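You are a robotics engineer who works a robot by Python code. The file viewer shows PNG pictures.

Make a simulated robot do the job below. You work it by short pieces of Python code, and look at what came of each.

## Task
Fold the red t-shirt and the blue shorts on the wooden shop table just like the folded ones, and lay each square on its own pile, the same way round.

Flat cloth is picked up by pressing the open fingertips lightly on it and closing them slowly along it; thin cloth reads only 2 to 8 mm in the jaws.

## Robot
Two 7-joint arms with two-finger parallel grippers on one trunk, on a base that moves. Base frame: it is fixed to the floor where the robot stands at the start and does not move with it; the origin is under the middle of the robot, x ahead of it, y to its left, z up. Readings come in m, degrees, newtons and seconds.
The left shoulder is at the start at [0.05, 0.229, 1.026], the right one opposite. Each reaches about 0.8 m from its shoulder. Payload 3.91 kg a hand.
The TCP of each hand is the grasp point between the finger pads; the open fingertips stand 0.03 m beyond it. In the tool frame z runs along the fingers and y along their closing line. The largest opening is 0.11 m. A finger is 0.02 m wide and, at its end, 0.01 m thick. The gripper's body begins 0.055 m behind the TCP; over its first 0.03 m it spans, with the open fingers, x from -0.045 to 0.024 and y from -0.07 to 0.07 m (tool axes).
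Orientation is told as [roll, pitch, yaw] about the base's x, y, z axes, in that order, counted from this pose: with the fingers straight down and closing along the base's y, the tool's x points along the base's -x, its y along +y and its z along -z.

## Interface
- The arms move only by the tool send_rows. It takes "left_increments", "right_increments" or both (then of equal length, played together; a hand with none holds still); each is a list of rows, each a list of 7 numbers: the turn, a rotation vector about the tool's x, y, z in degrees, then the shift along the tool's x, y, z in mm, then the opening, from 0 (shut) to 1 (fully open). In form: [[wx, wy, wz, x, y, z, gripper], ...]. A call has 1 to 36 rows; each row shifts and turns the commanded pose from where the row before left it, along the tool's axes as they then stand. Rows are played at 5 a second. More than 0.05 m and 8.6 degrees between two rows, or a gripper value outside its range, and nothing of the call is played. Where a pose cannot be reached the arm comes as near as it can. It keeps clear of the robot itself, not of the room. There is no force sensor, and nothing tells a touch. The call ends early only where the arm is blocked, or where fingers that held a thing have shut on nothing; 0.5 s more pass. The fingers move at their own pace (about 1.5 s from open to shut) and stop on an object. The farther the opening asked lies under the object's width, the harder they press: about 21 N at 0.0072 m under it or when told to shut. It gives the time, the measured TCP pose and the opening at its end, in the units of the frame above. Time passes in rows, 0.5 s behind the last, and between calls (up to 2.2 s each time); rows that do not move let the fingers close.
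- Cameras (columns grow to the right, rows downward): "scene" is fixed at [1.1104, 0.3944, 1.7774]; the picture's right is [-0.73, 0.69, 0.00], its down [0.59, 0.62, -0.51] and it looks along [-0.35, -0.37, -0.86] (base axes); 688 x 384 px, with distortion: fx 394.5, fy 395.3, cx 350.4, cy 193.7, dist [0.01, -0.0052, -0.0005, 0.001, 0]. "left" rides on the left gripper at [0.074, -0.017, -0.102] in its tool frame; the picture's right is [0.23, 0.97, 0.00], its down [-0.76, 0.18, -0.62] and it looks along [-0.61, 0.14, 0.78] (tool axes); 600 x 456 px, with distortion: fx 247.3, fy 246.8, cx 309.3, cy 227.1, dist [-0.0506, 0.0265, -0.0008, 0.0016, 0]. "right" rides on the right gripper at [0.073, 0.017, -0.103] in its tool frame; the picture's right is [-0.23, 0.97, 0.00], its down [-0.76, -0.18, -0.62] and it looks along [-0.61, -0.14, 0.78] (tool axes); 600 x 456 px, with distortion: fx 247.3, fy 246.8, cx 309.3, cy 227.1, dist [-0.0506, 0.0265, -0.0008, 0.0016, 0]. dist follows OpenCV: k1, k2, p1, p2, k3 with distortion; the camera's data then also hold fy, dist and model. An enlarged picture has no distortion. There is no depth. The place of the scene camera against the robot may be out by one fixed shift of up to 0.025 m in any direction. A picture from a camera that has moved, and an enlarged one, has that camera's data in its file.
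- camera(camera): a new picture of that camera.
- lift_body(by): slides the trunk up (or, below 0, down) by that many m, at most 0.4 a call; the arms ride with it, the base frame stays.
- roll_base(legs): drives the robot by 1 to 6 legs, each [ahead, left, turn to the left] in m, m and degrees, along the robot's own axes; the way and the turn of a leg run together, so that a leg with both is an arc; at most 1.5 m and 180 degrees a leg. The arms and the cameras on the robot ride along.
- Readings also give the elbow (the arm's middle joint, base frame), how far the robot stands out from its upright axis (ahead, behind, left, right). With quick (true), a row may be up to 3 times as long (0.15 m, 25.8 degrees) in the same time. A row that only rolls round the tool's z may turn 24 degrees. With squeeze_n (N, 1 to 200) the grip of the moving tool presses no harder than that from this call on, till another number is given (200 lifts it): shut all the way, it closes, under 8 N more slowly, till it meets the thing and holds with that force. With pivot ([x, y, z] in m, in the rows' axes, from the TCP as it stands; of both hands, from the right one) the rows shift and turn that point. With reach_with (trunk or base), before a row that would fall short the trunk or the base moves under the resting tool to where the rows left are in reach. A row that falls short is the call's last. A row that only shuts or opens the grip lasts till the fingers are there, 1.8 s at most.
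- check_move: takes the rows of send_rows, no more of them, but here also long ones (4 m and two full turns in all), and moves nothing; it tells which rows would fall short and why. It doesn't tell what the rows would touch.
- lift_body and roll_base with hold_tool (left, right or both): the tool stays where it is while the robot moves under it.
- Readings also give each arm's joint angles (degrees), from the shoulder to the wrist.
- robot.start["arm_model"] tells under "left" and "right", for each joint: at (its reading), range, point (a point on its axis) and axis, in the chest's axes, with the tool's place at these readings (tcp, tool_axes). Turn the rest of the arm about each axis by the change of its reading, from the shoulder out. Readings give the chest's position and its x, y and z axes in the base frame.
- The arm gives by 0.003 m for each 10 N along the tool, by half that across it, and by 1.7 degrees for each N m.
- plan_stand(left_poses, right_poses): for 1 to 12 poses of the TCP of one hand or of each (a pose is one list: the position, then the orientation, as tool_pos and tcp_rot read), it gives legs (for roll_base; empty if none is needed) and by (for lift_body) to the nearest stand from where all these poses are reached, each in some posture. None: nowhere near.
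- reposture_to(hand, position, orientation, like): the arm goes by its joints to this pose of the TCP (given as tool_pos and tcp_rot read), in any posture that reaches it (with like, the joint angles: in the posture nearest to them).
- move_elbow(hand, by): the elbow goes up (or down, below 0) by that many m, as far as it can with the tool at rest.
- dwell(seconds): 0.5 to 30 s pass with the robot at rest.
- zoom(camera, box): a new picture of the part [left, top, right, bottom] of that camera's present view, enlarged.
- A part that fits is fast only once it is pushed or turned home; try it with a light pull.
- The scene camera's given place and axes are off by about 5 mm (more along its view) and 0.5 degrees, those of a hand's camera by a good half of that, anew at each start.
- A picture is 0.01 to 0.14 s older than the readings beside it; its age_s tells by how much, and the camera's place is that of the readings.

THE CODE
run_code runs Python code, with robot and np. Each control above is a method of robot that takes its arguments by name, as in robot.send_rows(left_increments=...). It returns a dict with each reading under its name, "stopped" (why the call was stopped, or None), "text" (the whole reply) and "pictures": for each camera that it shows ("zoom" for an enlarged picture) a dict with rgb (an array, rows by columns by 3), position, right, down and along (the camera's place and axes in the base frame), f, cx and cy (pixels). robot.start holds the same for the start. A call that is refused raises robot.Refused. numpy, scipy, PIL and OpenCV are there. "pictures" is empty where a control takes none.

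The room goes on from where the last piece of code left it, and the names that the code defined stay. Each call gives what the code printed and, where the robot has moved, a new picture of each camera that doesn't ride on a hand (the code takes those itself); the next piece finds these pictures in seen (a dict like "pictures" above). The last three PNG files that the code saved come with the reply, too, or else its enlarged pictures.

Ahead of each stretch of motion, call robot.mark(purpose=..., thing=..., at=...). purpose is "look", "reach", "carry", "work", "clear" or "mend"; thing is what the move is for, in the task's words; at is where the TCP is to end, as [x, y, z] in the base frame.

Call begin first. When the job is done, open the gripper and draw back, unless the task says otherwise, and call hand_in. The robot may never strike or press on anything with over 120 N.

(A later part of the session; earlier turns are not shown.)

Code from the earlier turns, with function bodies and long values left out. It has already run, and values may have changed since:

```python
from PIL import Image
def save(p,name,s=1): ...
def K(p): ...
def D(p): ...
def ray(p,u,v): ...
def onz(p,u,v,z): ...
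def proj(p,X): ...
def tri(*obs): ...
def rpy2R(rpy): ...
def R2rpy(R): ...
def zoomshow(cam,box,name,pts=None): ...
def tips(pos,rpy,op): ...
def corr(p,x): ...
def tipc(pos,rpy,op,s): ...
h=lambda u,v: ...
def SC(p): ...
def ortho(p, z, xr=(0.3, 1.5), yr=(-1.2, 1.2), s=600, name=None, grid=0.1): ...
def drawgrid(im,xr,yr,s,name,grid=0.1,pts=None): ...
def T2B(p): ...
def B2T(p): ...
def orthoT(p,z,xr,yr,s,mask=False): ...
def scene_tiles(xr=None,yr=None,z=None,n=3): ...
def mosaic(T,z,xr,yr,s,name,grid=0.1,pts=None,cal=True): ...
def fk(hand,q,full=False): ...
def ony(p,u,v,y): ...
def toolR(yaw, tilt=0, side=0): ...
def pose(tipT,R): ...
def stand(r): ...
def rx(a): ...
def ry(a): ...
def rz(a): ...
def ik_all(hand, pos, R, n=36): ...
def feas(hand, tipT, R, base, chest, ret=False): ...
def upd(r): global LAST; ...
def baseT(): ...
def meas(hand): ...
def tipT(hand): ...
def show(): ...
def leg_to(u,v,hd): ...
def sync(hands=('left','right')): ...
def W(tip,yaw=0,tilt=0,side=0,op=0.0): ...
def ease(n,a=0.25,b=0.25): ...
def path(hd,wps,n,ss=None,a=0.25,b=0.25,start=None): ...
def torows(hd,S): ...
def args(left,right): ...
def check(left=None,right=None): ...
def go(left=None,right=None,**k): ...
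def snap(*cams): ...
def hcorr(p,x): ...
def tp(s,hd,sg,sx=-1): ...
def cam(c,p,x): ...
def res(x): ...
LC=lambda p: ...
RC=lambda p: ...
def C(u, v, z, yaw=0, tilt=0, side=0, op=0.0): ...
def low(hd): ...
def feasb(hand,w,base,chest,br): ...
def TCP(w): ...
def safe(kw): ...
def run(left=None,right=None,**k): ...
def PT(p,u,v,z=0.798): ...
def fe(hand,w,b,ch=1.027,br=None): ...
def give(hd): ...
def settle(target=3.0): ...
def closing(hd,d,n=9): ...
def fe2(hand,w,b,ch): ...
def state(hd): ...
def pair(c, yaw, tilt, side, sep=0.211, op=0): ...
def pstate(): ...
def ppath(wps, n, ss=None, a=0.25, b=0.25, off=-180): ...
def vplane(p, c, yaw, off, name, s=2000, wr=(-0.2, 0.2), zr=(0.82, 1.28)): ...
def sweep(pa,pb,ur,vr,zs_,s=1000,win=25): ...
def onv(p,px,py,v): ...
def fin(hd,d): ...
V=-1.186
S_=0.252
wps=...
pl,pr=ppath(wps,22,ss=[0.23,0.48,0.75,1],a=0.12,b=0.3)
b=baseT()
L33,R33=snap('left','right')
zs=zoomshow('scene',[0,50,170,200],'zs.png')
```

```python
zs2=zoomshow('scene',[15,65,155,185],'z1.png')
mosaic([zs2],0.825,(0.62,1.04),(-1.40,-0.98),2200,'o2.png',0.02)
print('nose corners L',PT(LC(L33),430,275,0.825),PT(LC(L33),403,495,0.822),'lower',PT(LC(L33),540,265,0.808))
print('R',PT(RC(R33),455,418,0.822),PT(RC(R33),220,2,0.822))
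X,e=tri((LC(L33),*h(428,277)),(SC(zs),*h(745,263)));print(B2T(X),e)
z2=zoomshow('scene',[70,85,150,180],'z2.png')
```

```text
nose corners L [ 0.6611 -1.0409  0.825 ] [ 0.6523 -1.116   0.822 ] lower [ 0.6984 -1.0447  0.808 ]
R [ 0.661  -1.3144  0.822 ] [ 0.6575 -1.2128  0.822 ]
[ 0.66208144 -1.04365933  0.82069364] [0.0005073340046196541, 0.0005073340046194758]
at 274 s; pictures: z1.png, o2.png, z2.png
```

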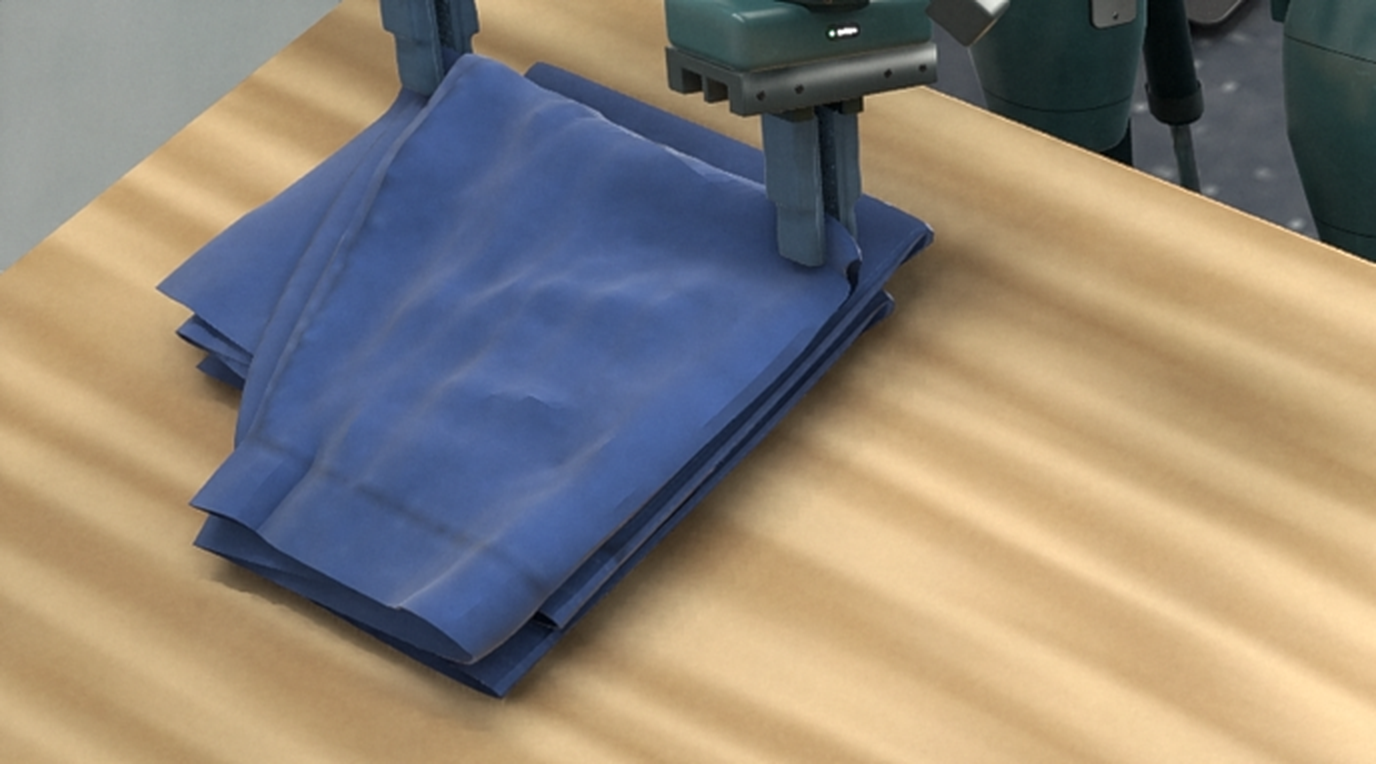

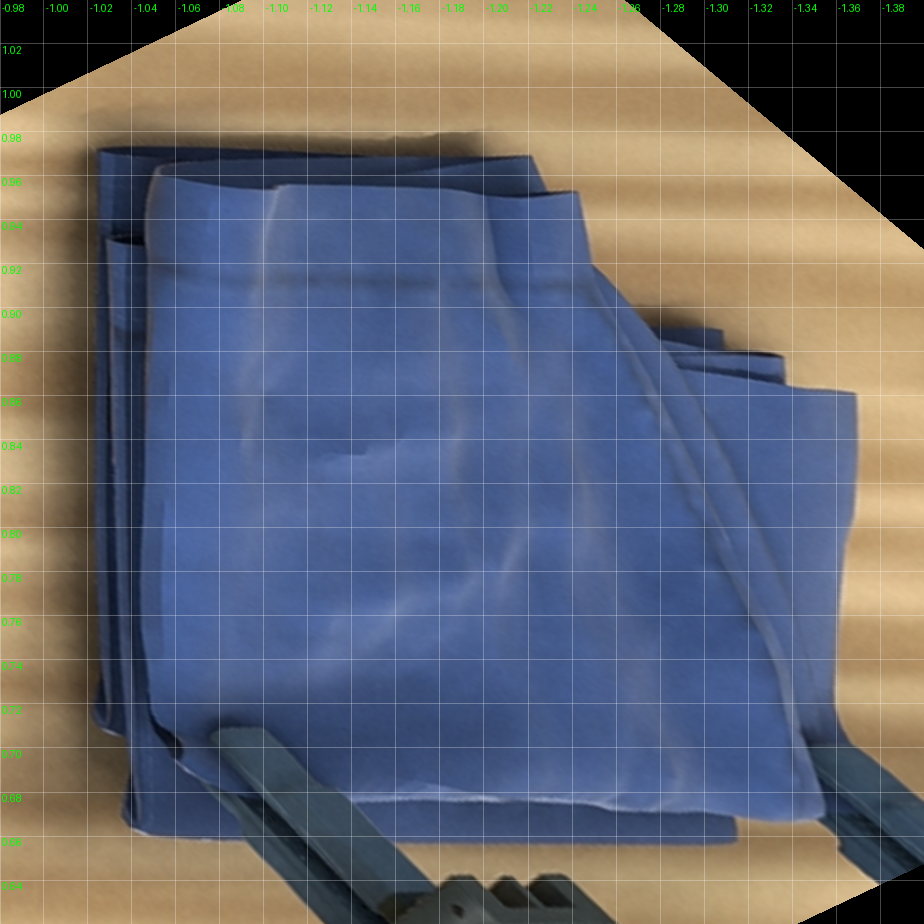

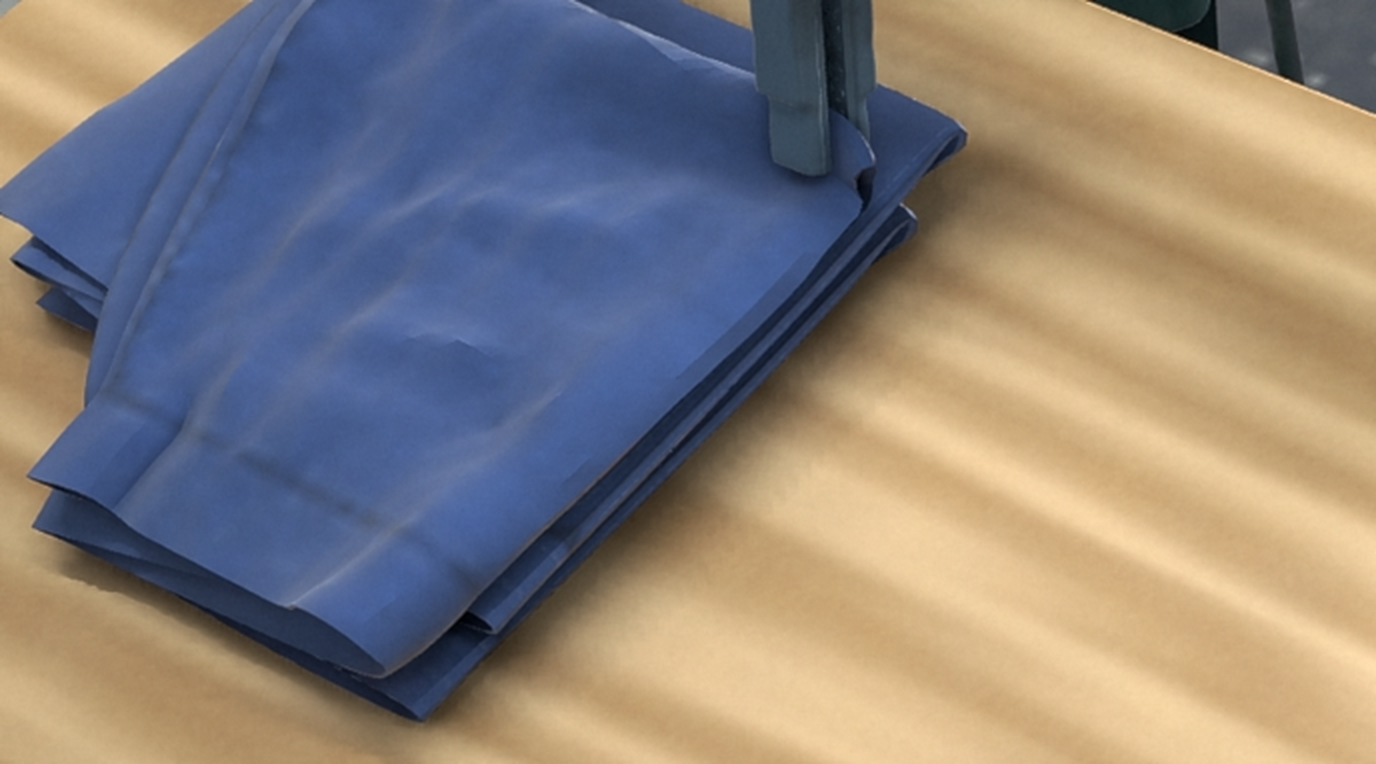

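```python
wps=[(0.686,V,0.845,-90,0,28,S_,0)]
pl,pr=ppath(wps,6)
b=baseT();print([ (fe('left',x,b,1.203),fe('right',y,b,1.203)) for x,y in zip(pl[1::2],pr[1::2])])
robot.mark(purpose='carry',thing='blue shorts',at=[float(x) for x in TCP(pl[-1])])
run(pl,pr);print(give('left'),give('right'))
L34,R34=snap('left','right')
zs2=robot.zoom(camera='scene',box=[15,65,155,185])['pictures']['zoom']
mosaic([zs2],0.825,(0.62,1.04),(-1.40,-0.98),2200,'o2.png',0.02)
```

```text
[(15, 12), (14, 11), (13, 10)]
left_increments 6 max deg 0.6 mm 4.4
right_increments 6 max deg 0.6 mm 4.4
every row is in reach
t 275.9 stopped None base [ 0.325 -1.171 -0.059] chest [0.7079, -0.9915, 1.2028] out [0.38, 0.3, 0.47, 0.47]
  left tip [ 0.6869 -1.0602  0.8441] yaw/tilt/side [-90.4   0.1  28.6] open 0.0078 q [75.5, 36.3, -114.5, 130.8, 30.0, -81.1, 17.3] el [ 0.62 -0.78  1.13]
  right tip [ 0.6857 -1.3127  0.848 ] yaw/tilt/side [-89.8  -0.   28.1] open 0.006 q [89.4, 35.6, -129.0, 133.3, -148.1, 72.9, 26.0] el [ 0.63 -1.57  1.19]
   left meas-cmd mm [ 0.7 -0.   1.3]
   right meas-cmd mm [-0.4 -0.7  0.7]
1.2564708799521762 0.6666735485122421
at 276 s; pictures: scene, l.png, r.png, o2.png
```

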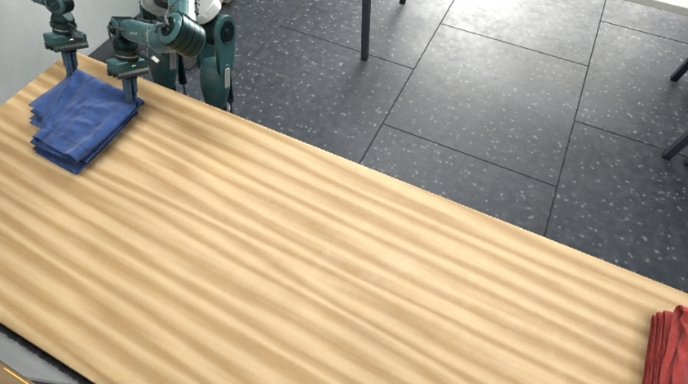

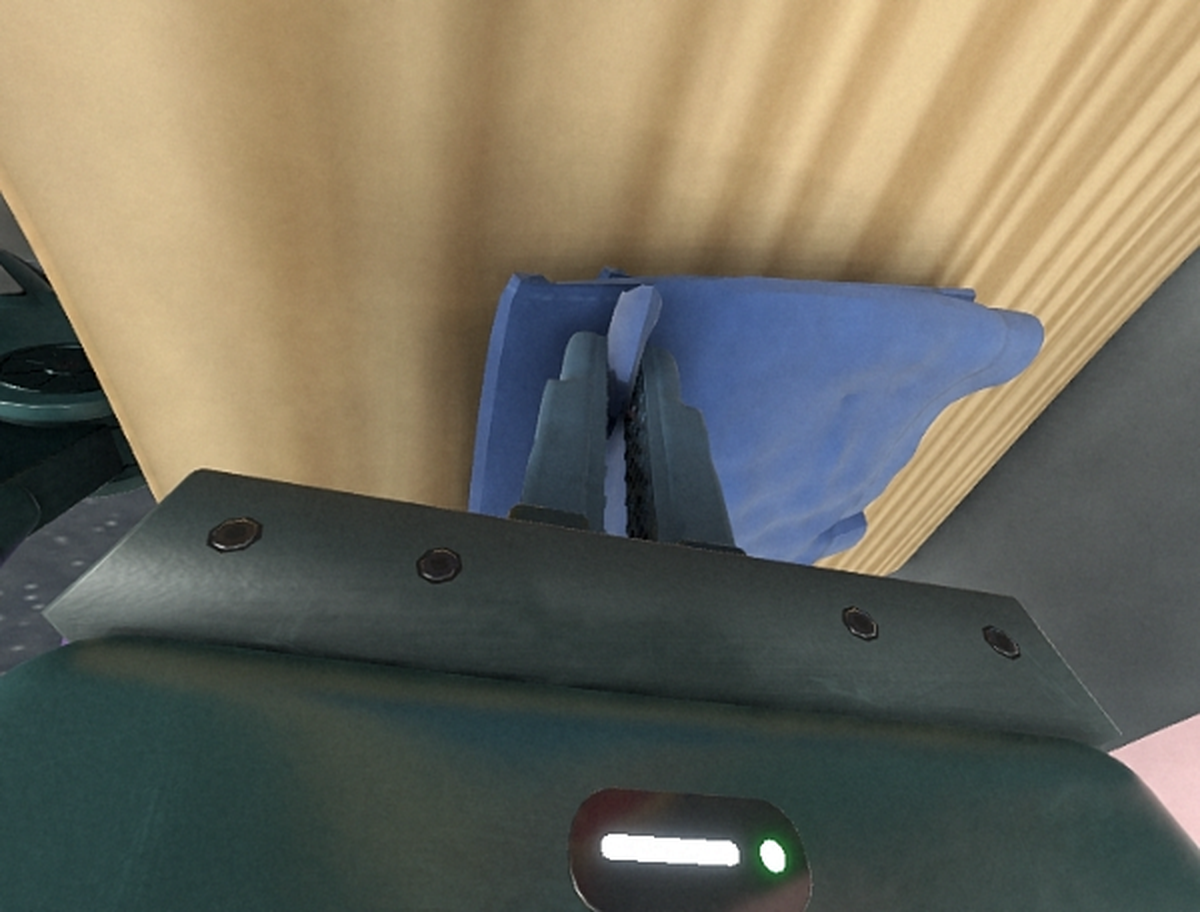

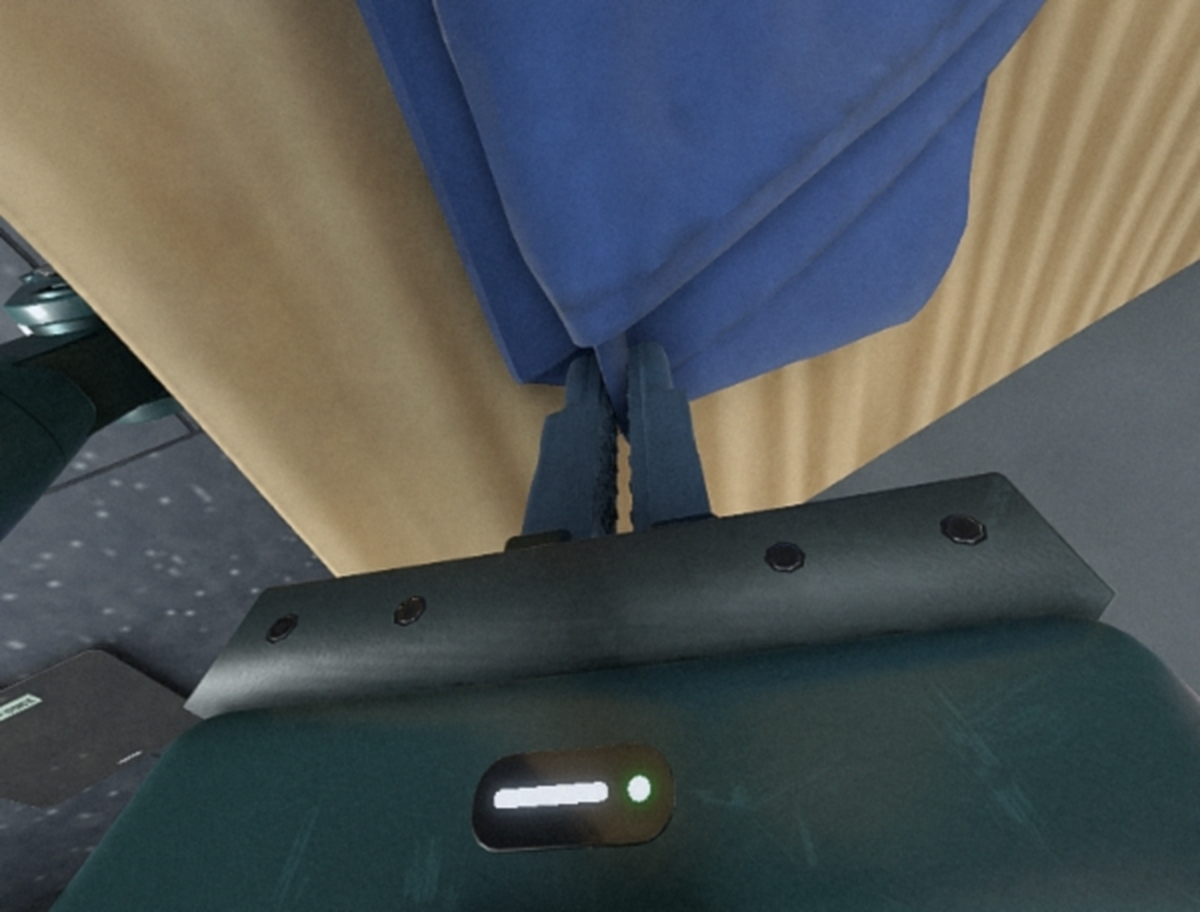

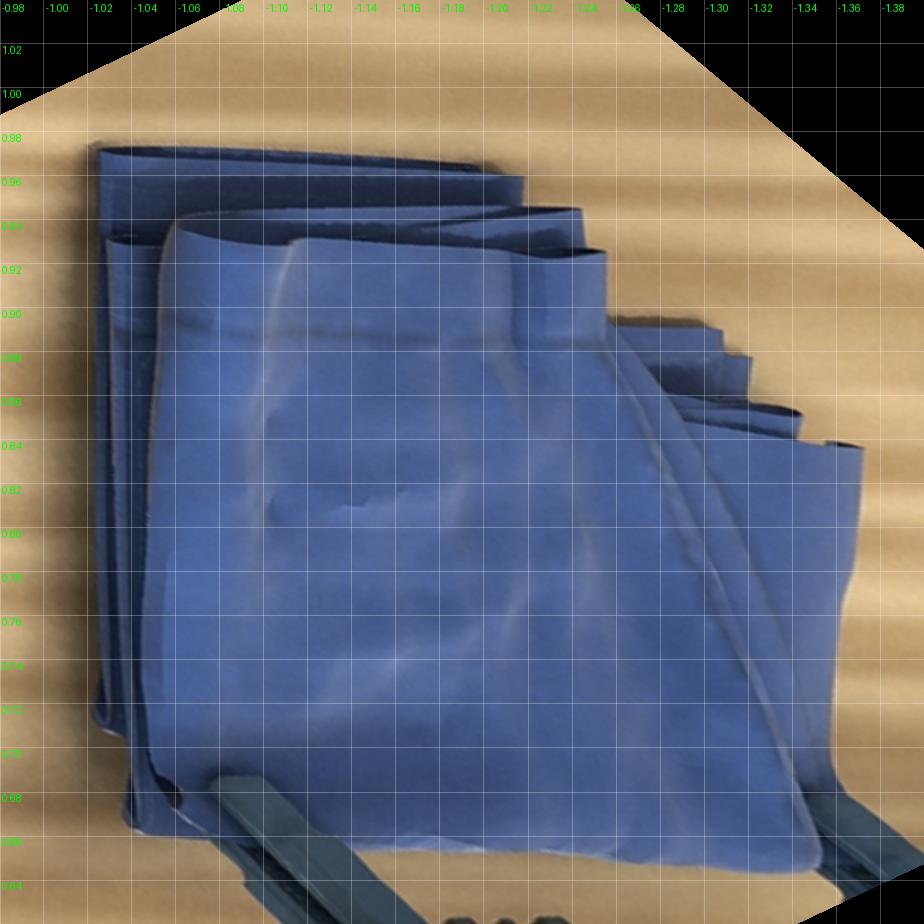

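```python
wps=[(0.686,V,0.852,-90,0,27,S_,0.028),(0.664,V,0.872,-90,0,19,S_,0.033),(0.632,V+0.002,0.874,-90,0,8,0.24,0.026),(0.618,V+0.005,0.845,-90,0,2,0.222,0.016)]
pl,pr=ppath(wps,18,ss=[0.28,0.52,0.76,1],a=0.1,b=0.2)
b=baseT();print([ (fe('left',x,b,1.203),fe('right',y,b,1.203)) for x,y in zip(pl[1::2],pr[1::2])])
robot.mark(purpose='clear',thing='blue shorts',at=[float(x) for x in TCP(pl[-1])])
run(pl,pr)
L35,R35=snap('left','right')
zs2=zoomshow('scene',[15,55,165,185],'z1.png')
```

```text
[(13, 10), (12, 10), (12, 9), (10, 7), (10, 7), (10, 8), (11, 9), (14, 12), (15, 13)]
left_increments 18 max deg 3.2 mm 9.3
right_increments 18 max deg 3.2 mm 9.5
every row is in reach
t 280.1 stopped None base [ 0.325 -1.171 -0.059] chest [0.7078, -0.9919, 1.2035] out [0.38, 0.3, 0.46, 0.46]
  left tip [ 0.6178 -1.0703  0.8429] yaw/tilt/side [-90.1   0.2   2.1] open 0.0151 q [76.7, 35.9, -108.0, 128.1, 63.0, -77.3, 7.0] el [ 0.63 -0.78  1.14]
  right tip [ 0.6175 -1.2925  0.8482] yaw/tilt/side [-90.    0.1   2. ] open 0.0151 q [92.2, 33.2, -123.3, 129.9, -112.6, 65.2, 11.8] el [ 0.64 -1.56  1.2 ]
   left meas-cmd mm [-0.3 -0.2  0.3]
   right meas-cmd mm [-0.5 -0.4  0.9]
at 280 s; pictures: scene, l.png, r.png, z1.png
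```

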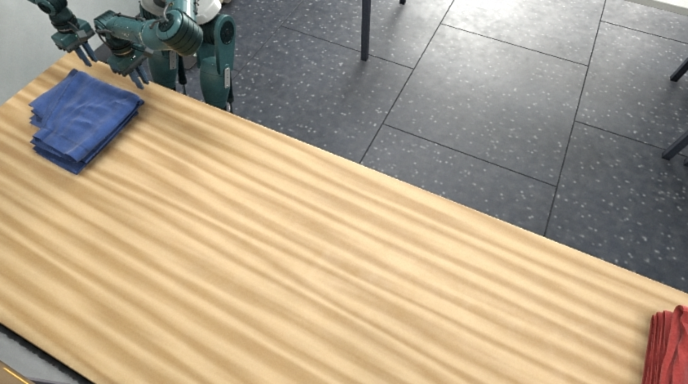

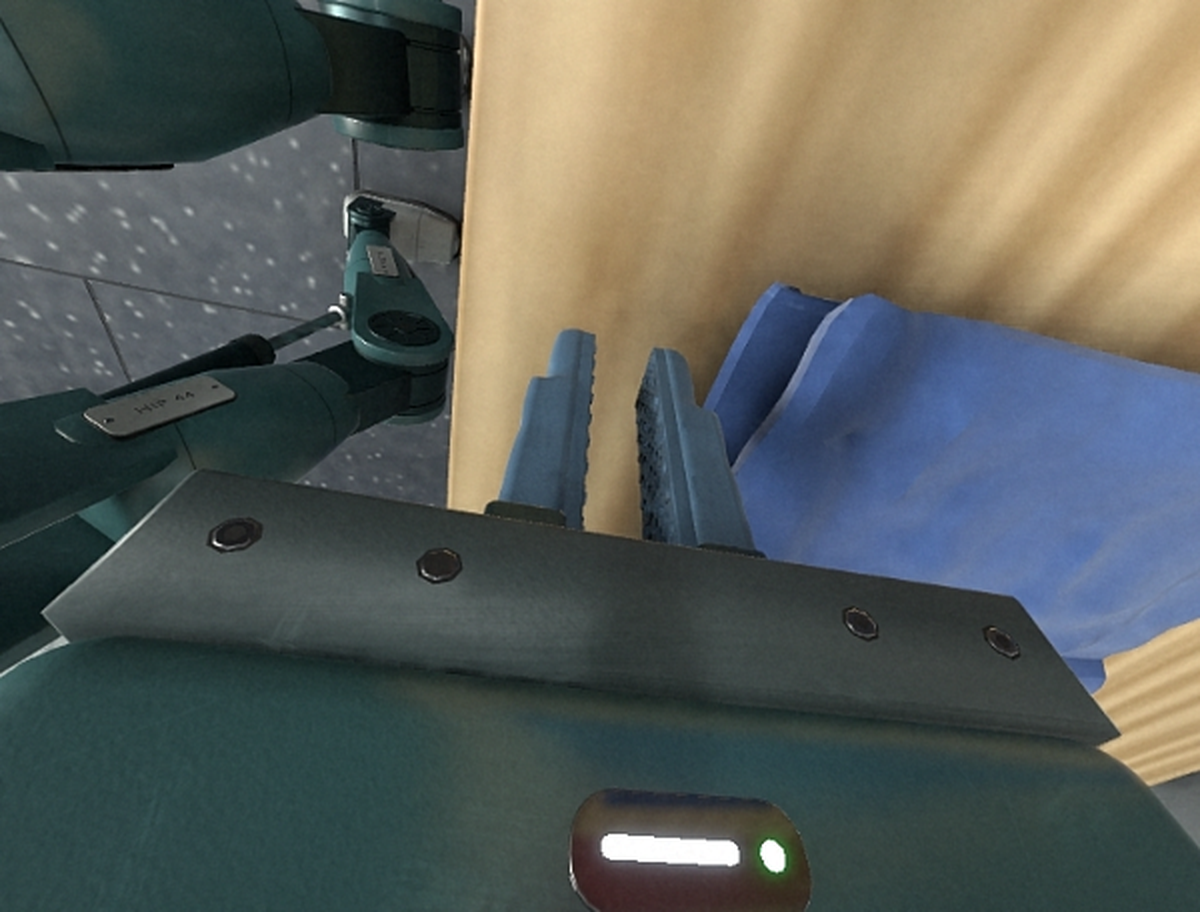

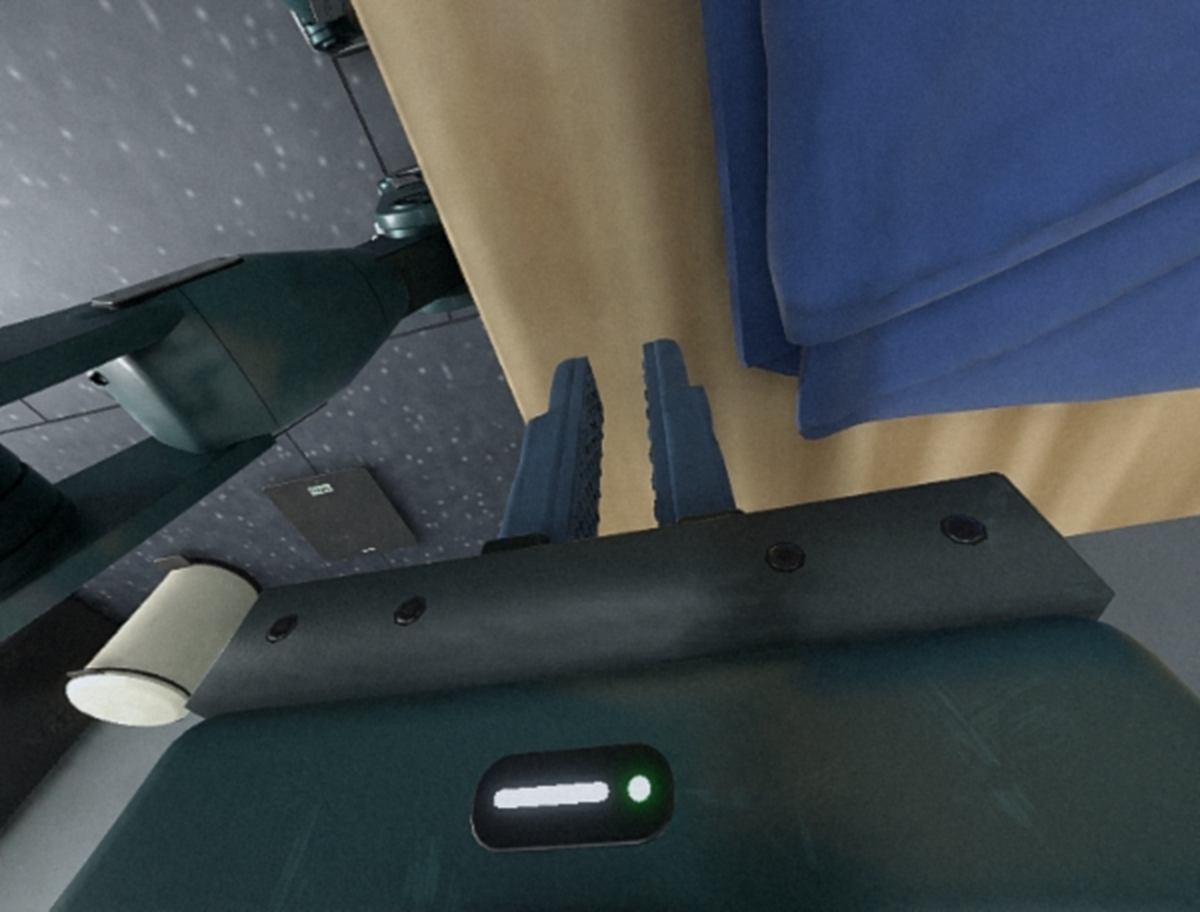

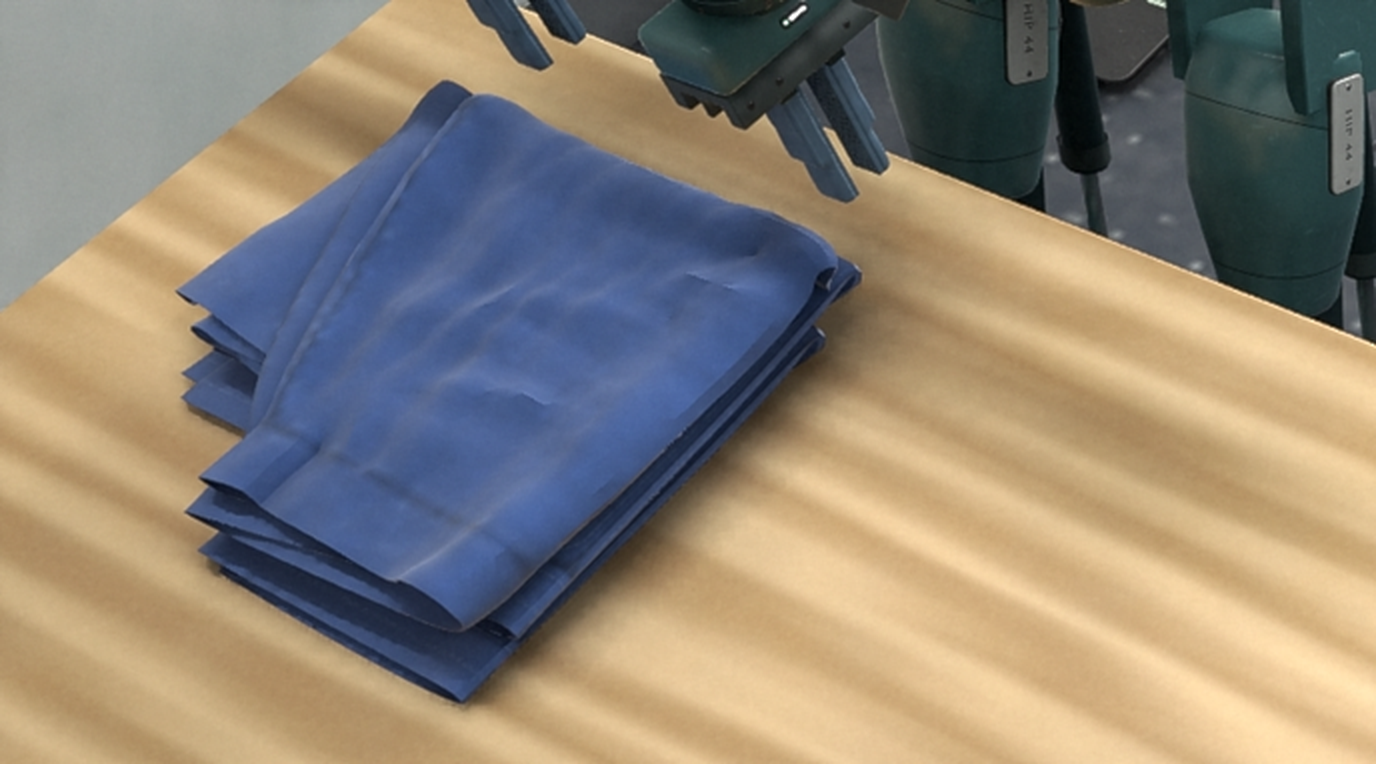

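```python
print('nose L',PT(LC(L35),760,300,0.817),PT(LC(L35),703,405,0.817),'R',PT(RC(R35),742,360,0.817),PT(RC(R35),720,180,0.817),PT(RC(R35),701,3,0.817))
print('my nose L',PT(LC(L35),835,310,0.84),PT(LC(L35),740,460,0.84),'R',PT(RC(R35),782,320,0.84),PT(RC(R35),761,3,0.84))
Vp=-1.181
wps=[(0.624,Vp,0.815,-90,0,1,0.222,0.016),(0.636,Vp,0.806,-90,0,1,0.222,0.016),(0.660,Vp,0.806,-90,0,1,0.222,0.016)]
pl,pr=ppath(wps,14,ss=[0.28,0.48,1],a=0.15,b=0.3)
robot.mark(purpose='mend',thing='pile of blue shorts',at=[float(x) for x in TCP(pl[-1])])
run(pl,pr);print(give('left'),give('right'))
L36,R36=snap('left','right')
zs2=robot.zoom(camera='scene',box=[15,65,155,185])['pictures']['zoom']
mosaic([zs2],0.825,(0.62,1.04),(-1.40,-0.98),2200,'o2.png',0.02)
```

```text
nose L [ 0.6609 -1.0507  0.817 ] [ 0.656  -1.0933  0.817 ] R [ 0.6598 -1.3141  0.817 ] [ 0.658  -1.2523  0.817 ] [ 0.6574 -1.2116  0.817 ]
my nose L [ 0.6734 -1.0414  0.84  ] [ 0.6675 -1.0988  0.84  ] R [ 0.6685 -1.2901  0.84  ] [ 0.6661 -1.2157  0.84  ]
left_increments 14 max deg 0.4 mm 9.7
right_increments 14 max deg 0.4 mm 9.7
every row is in reach
t 283.0 stopped None base [ 0.325 -1.171 -0.059] chest [0.7075, -0.9919, 1.2032] out [0.4, 0.3, 0.45, 0.44]
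  left tip [ 0.6595 -1.0697  0.8041] yaw/tilt/side [-90.1   0.1   1. ] open 0.0148 q [73.9, 34.1, -108.2, 115.9, 64.0, -72.3, -2.0] el [ 0.63 -0.79  1.12]
  right tip [ 0.659  -1.2926  0.8092] yaw/tilt/side [-90.    0.1   0.8] open 0.0148 q [88.6, 31.1, -124.5, 117.6, -110.2, 60.1, 2.7] el [ 0.65 -1.55  1.18]
   left meas-cmd mm [-0.5  0.4  0.4]
   right meas-cmd mm [-0.9 -0.6  0.9]
0.44946781102817024 0.859670479588126
at 283 s; pictures: scene, l.png, r.png, o2.png
```

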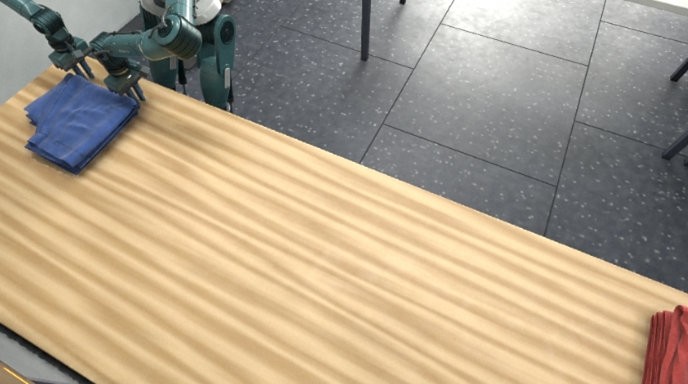

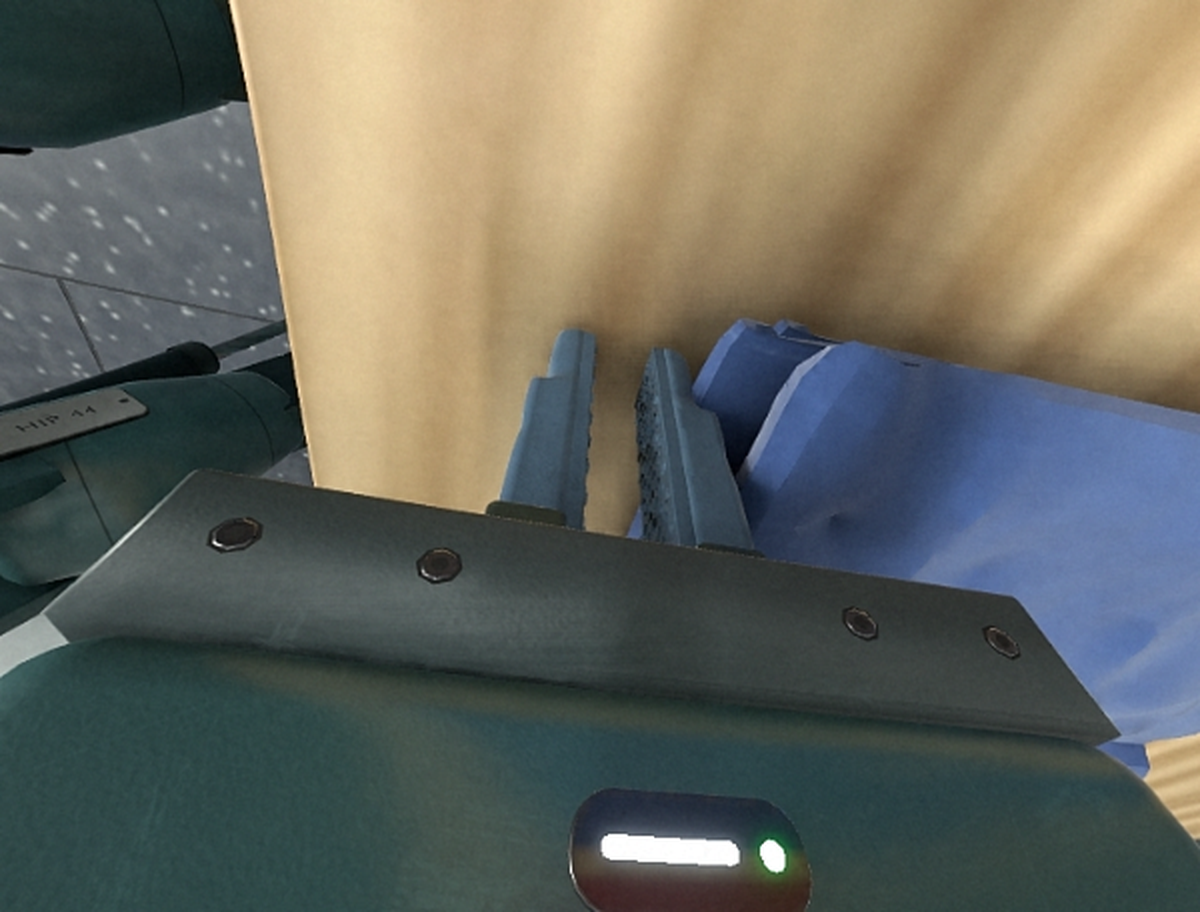

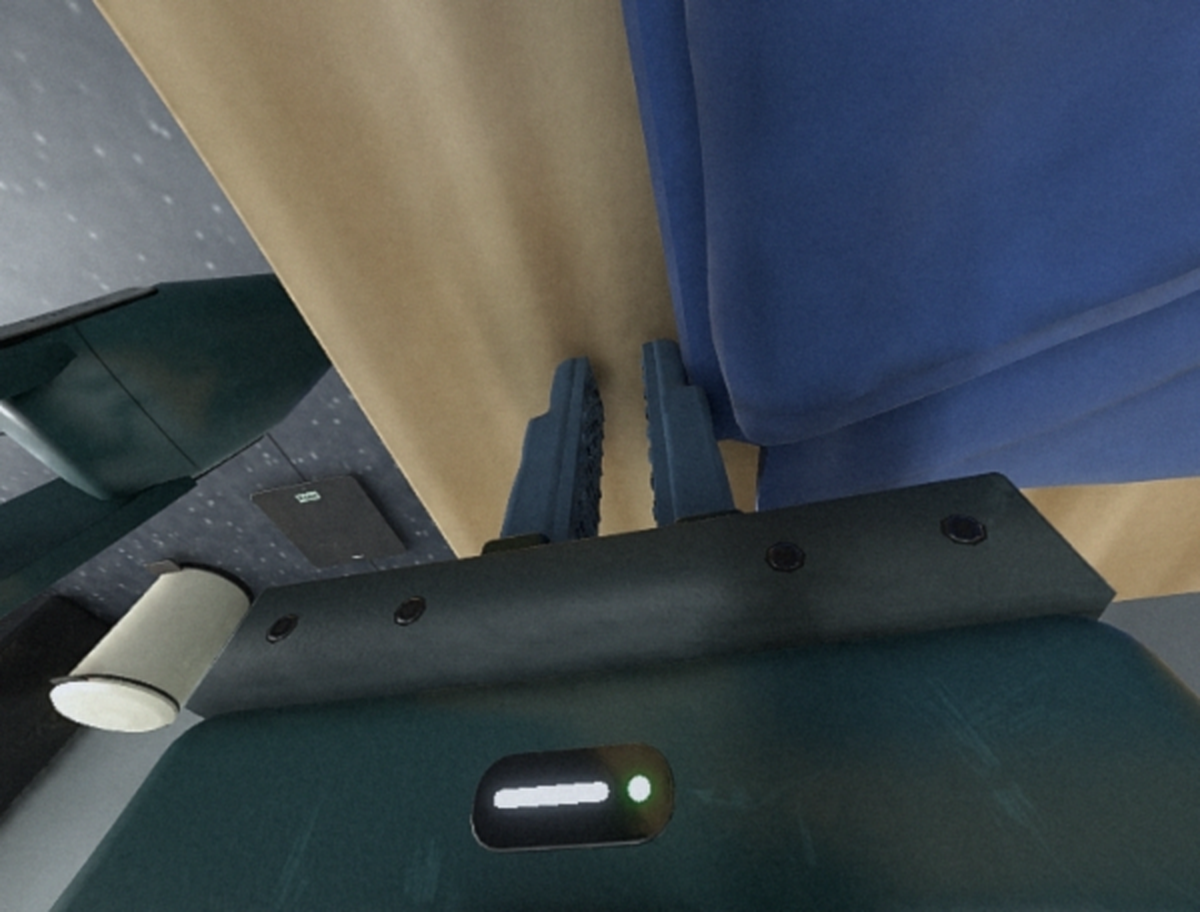

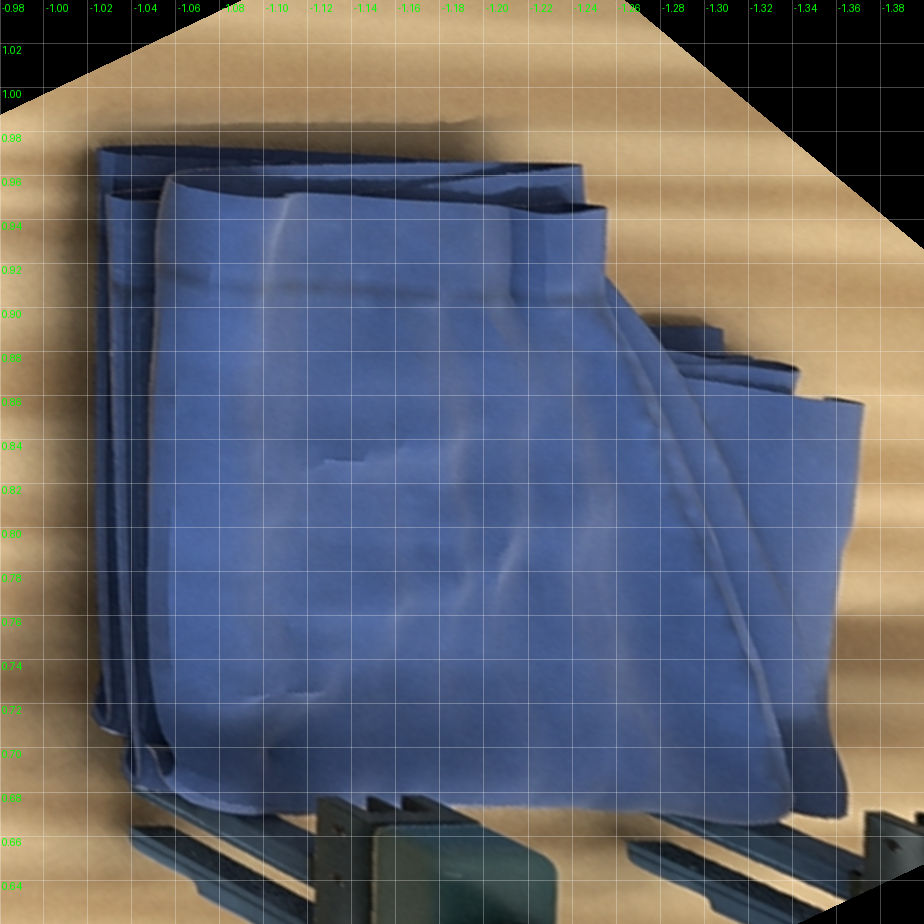

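```python
wps=[(0.640,Vp,0.815,-90,0,1,0.226,0.016),(0.628,Vp,0.88,-90,0,1,0.26,0.04),(0.66,Vp,1.01,-90,0,2,0.33,0.10)]
pl,pr=ppath(wps,13,ss=[0.22,0.52,1],a=0.15,b=0.3)
b=baseT();print([ (fe('left',x,b,1.203),fe('right',y,b,1.203)) for x,y in zip(pl[::2],pr[::2])])
robot.mark(purpose='clear',thing='blue shorts',at=[float(x) for x in TCP(pl[-1])])
run(pl,pr)
L37,R37=snap('left','right')
zs2=zoomshow('scene',[15,60,160,185],'z1.png')
```

```text
[(27, 25), (23, 21), (17, 15), (12, 10), (10, 8), (11, 10), (12, 11)]
left_increments 13 max deg 0.2 mm 26.8
right_increments 13 max deg 0.2 mm 26.8
every row is in reach
t 286.1 stopped None base [ 0.325 -1.171 -0.059] chest [0.7076, -0.9917, 1.2029] out [0.4, 0.3, 0.51, 0.52]
  left tip [ 0.6598 -1.016   1.0082] yaw/tilt/side [-90.   -0.2   2. ] open 0.1004 q [97.7, 49.3, -92.7, 130.9, 93.8, -89.0, -8.7] el [ 0.59 -0.72  1.23]
  right tip [ 0.6596 -1.347   1.0127] yaw/tilt/side [-90.2  -0.1   2.1] open 0.1001 q [117.0, 50.2, -112.9, 131.9, -80.3, 77.1, -12.3] el [ 0.57 -1.63  1.29]
   left meas-cmd mm [-0.2 -0.1  0.6]
   right meas-cmd mm [-0.4 -1.1  0.4]
at 286 s; pictures: scene, l.png, r.png, z1.png
```

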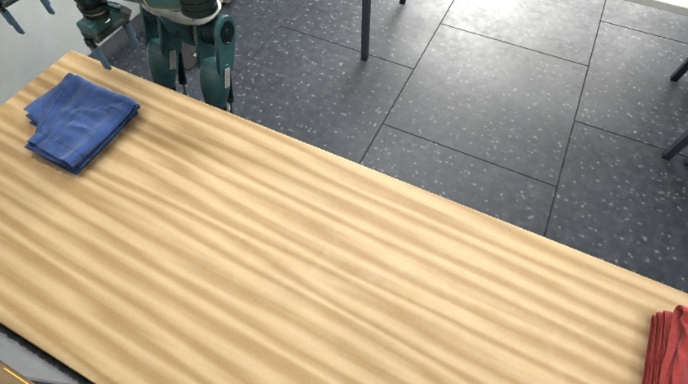

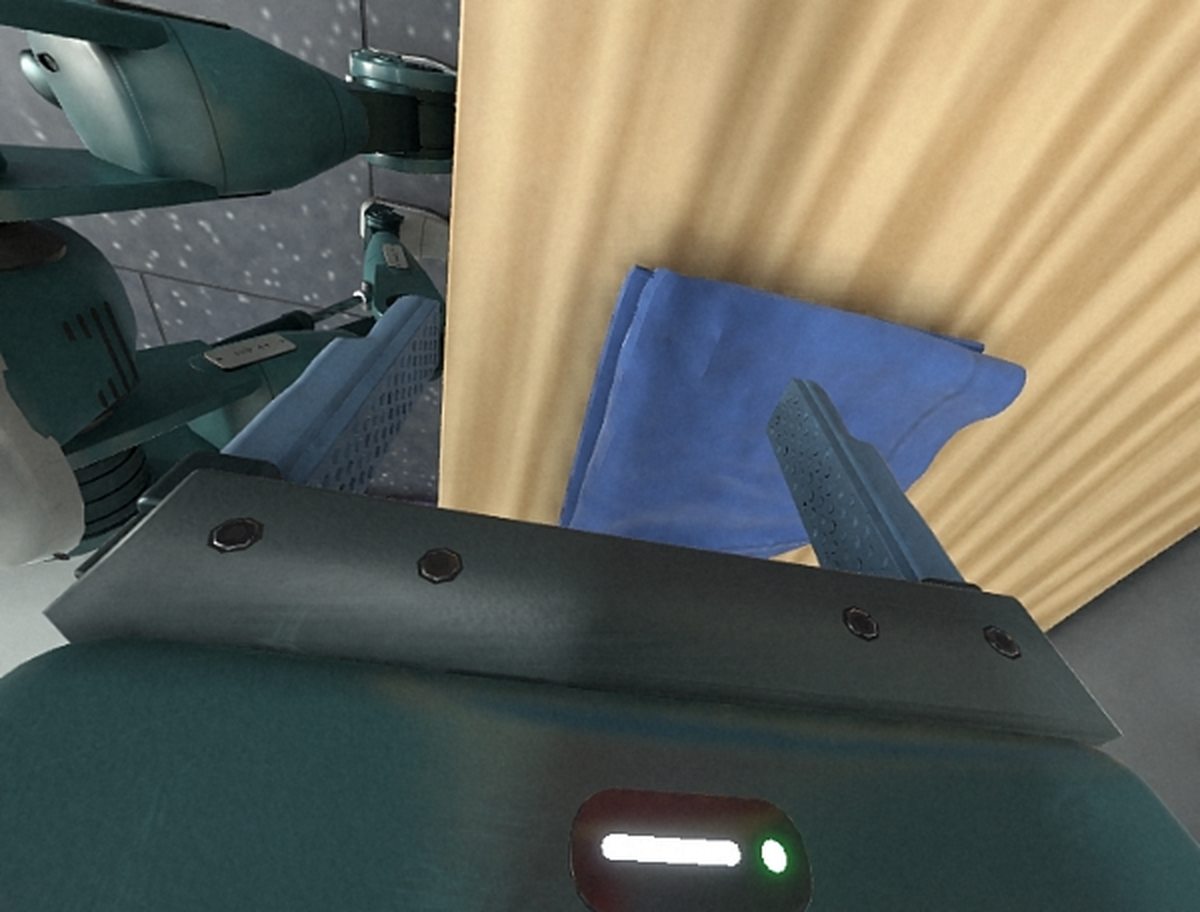

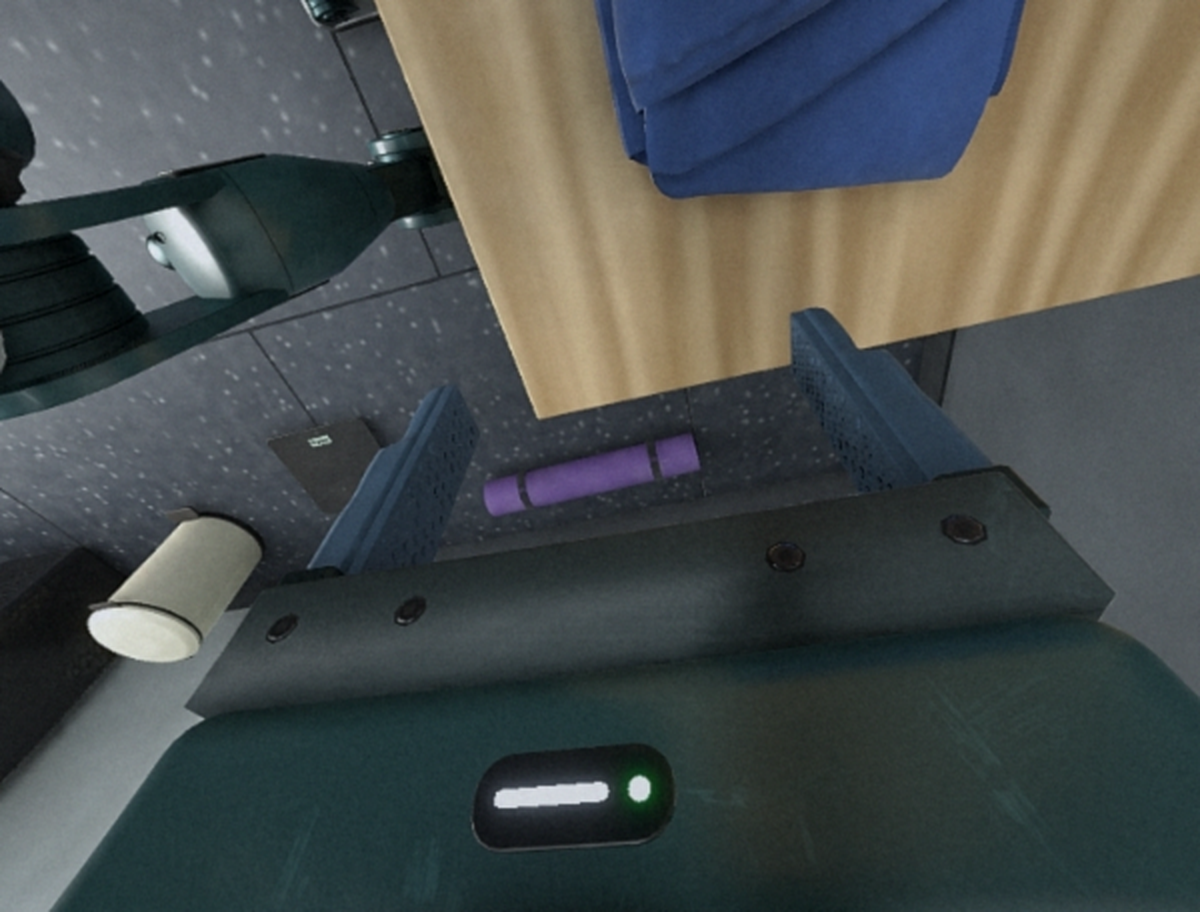

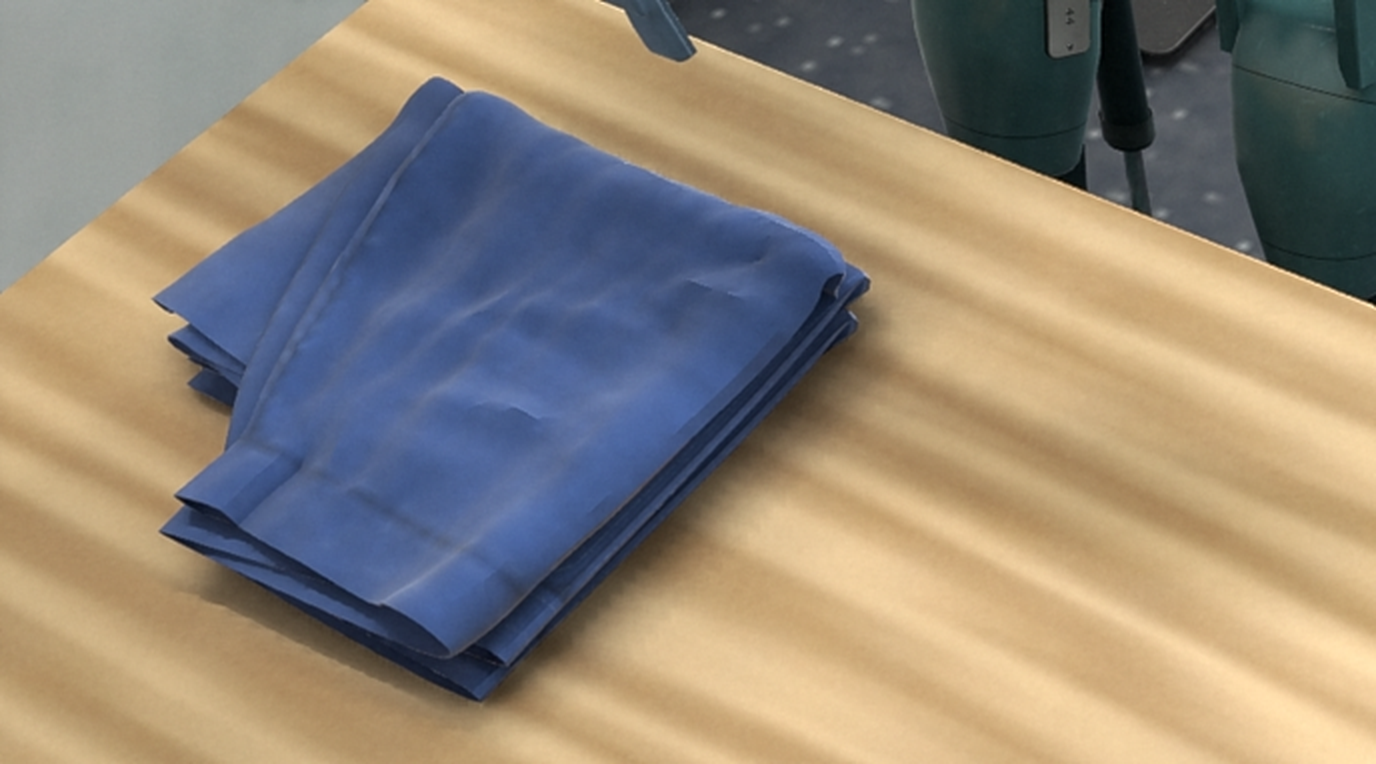

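```python
mosaic([RC(R37),LC(L37)],0.845,(0.62,1.04),(-1.40,-0.98),2200,'o1.png',0.02,cal=False)
for n,a,b_ in [('hem outer (inner leg)',(RC(R37),*h(950,175)),(SC(zs2),*h(153,298))),('nose outer',(RC(R37),*h(668,197)),(SC(zs2),*h(435,77))),('nose centre',(LC(L37),*h(662,269)),(SC(zs2),*h(843,262))),('waist centre',(LC(L37),*h(1024,372)),(SC(zs2),*h(455,648))),('pile waist',(LC(L37),*h(985,347)),(SC(zs2),*h(505,666))),('pile nose',(LC(L37),*h(637,266)),(SC(zs2),*h(869,281)))]:
    X,e=tri(a,b_);print(n,np.round(B2T(X),3),np.round(e,4))
now=robot.camera(camera='scene')['pictures']['scene']['rgb'].astype(np.uint8);first=robot.start['pictures']['scene']['rgb'].astype(np.uint8)
def crop(im,b): return Image.fromarray(im).crop(b).resize(((b[2]-b[0])*5,(b[3]-b[1])*5),Image.LANCZOS)
sheet=Image.new('RGB',(1100,1200))
for i,im in enumerate((first,now)):
    sheet.paste(crop(im,(15,65,155,185)),(0,i*600));sheet.paste(crop(im,(608,284,688,384)),(700,i*600))
sheet.save('sheet.png')
```

```text
hem outer (inner leg) [ 0.858 -1.364  0.831] [0.0001 0.0001]
nose outer [ 0.689 -1.331  0.852] [0.0065 0.0065]
nose centre [ 0.695 -1.032  0.851] [0.0001 0.0001]
waist centre [ 0.961 -1.043  0.845] [0.0045 0.0045]
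pile waist [ 0.95  -1.042  0.815] [0.0027 0.0027]
pile nose [ 0.684 -1.042  0.823] [0.0006 0.0006]
at 286 s; pictures: o1.png, sheet.png
```

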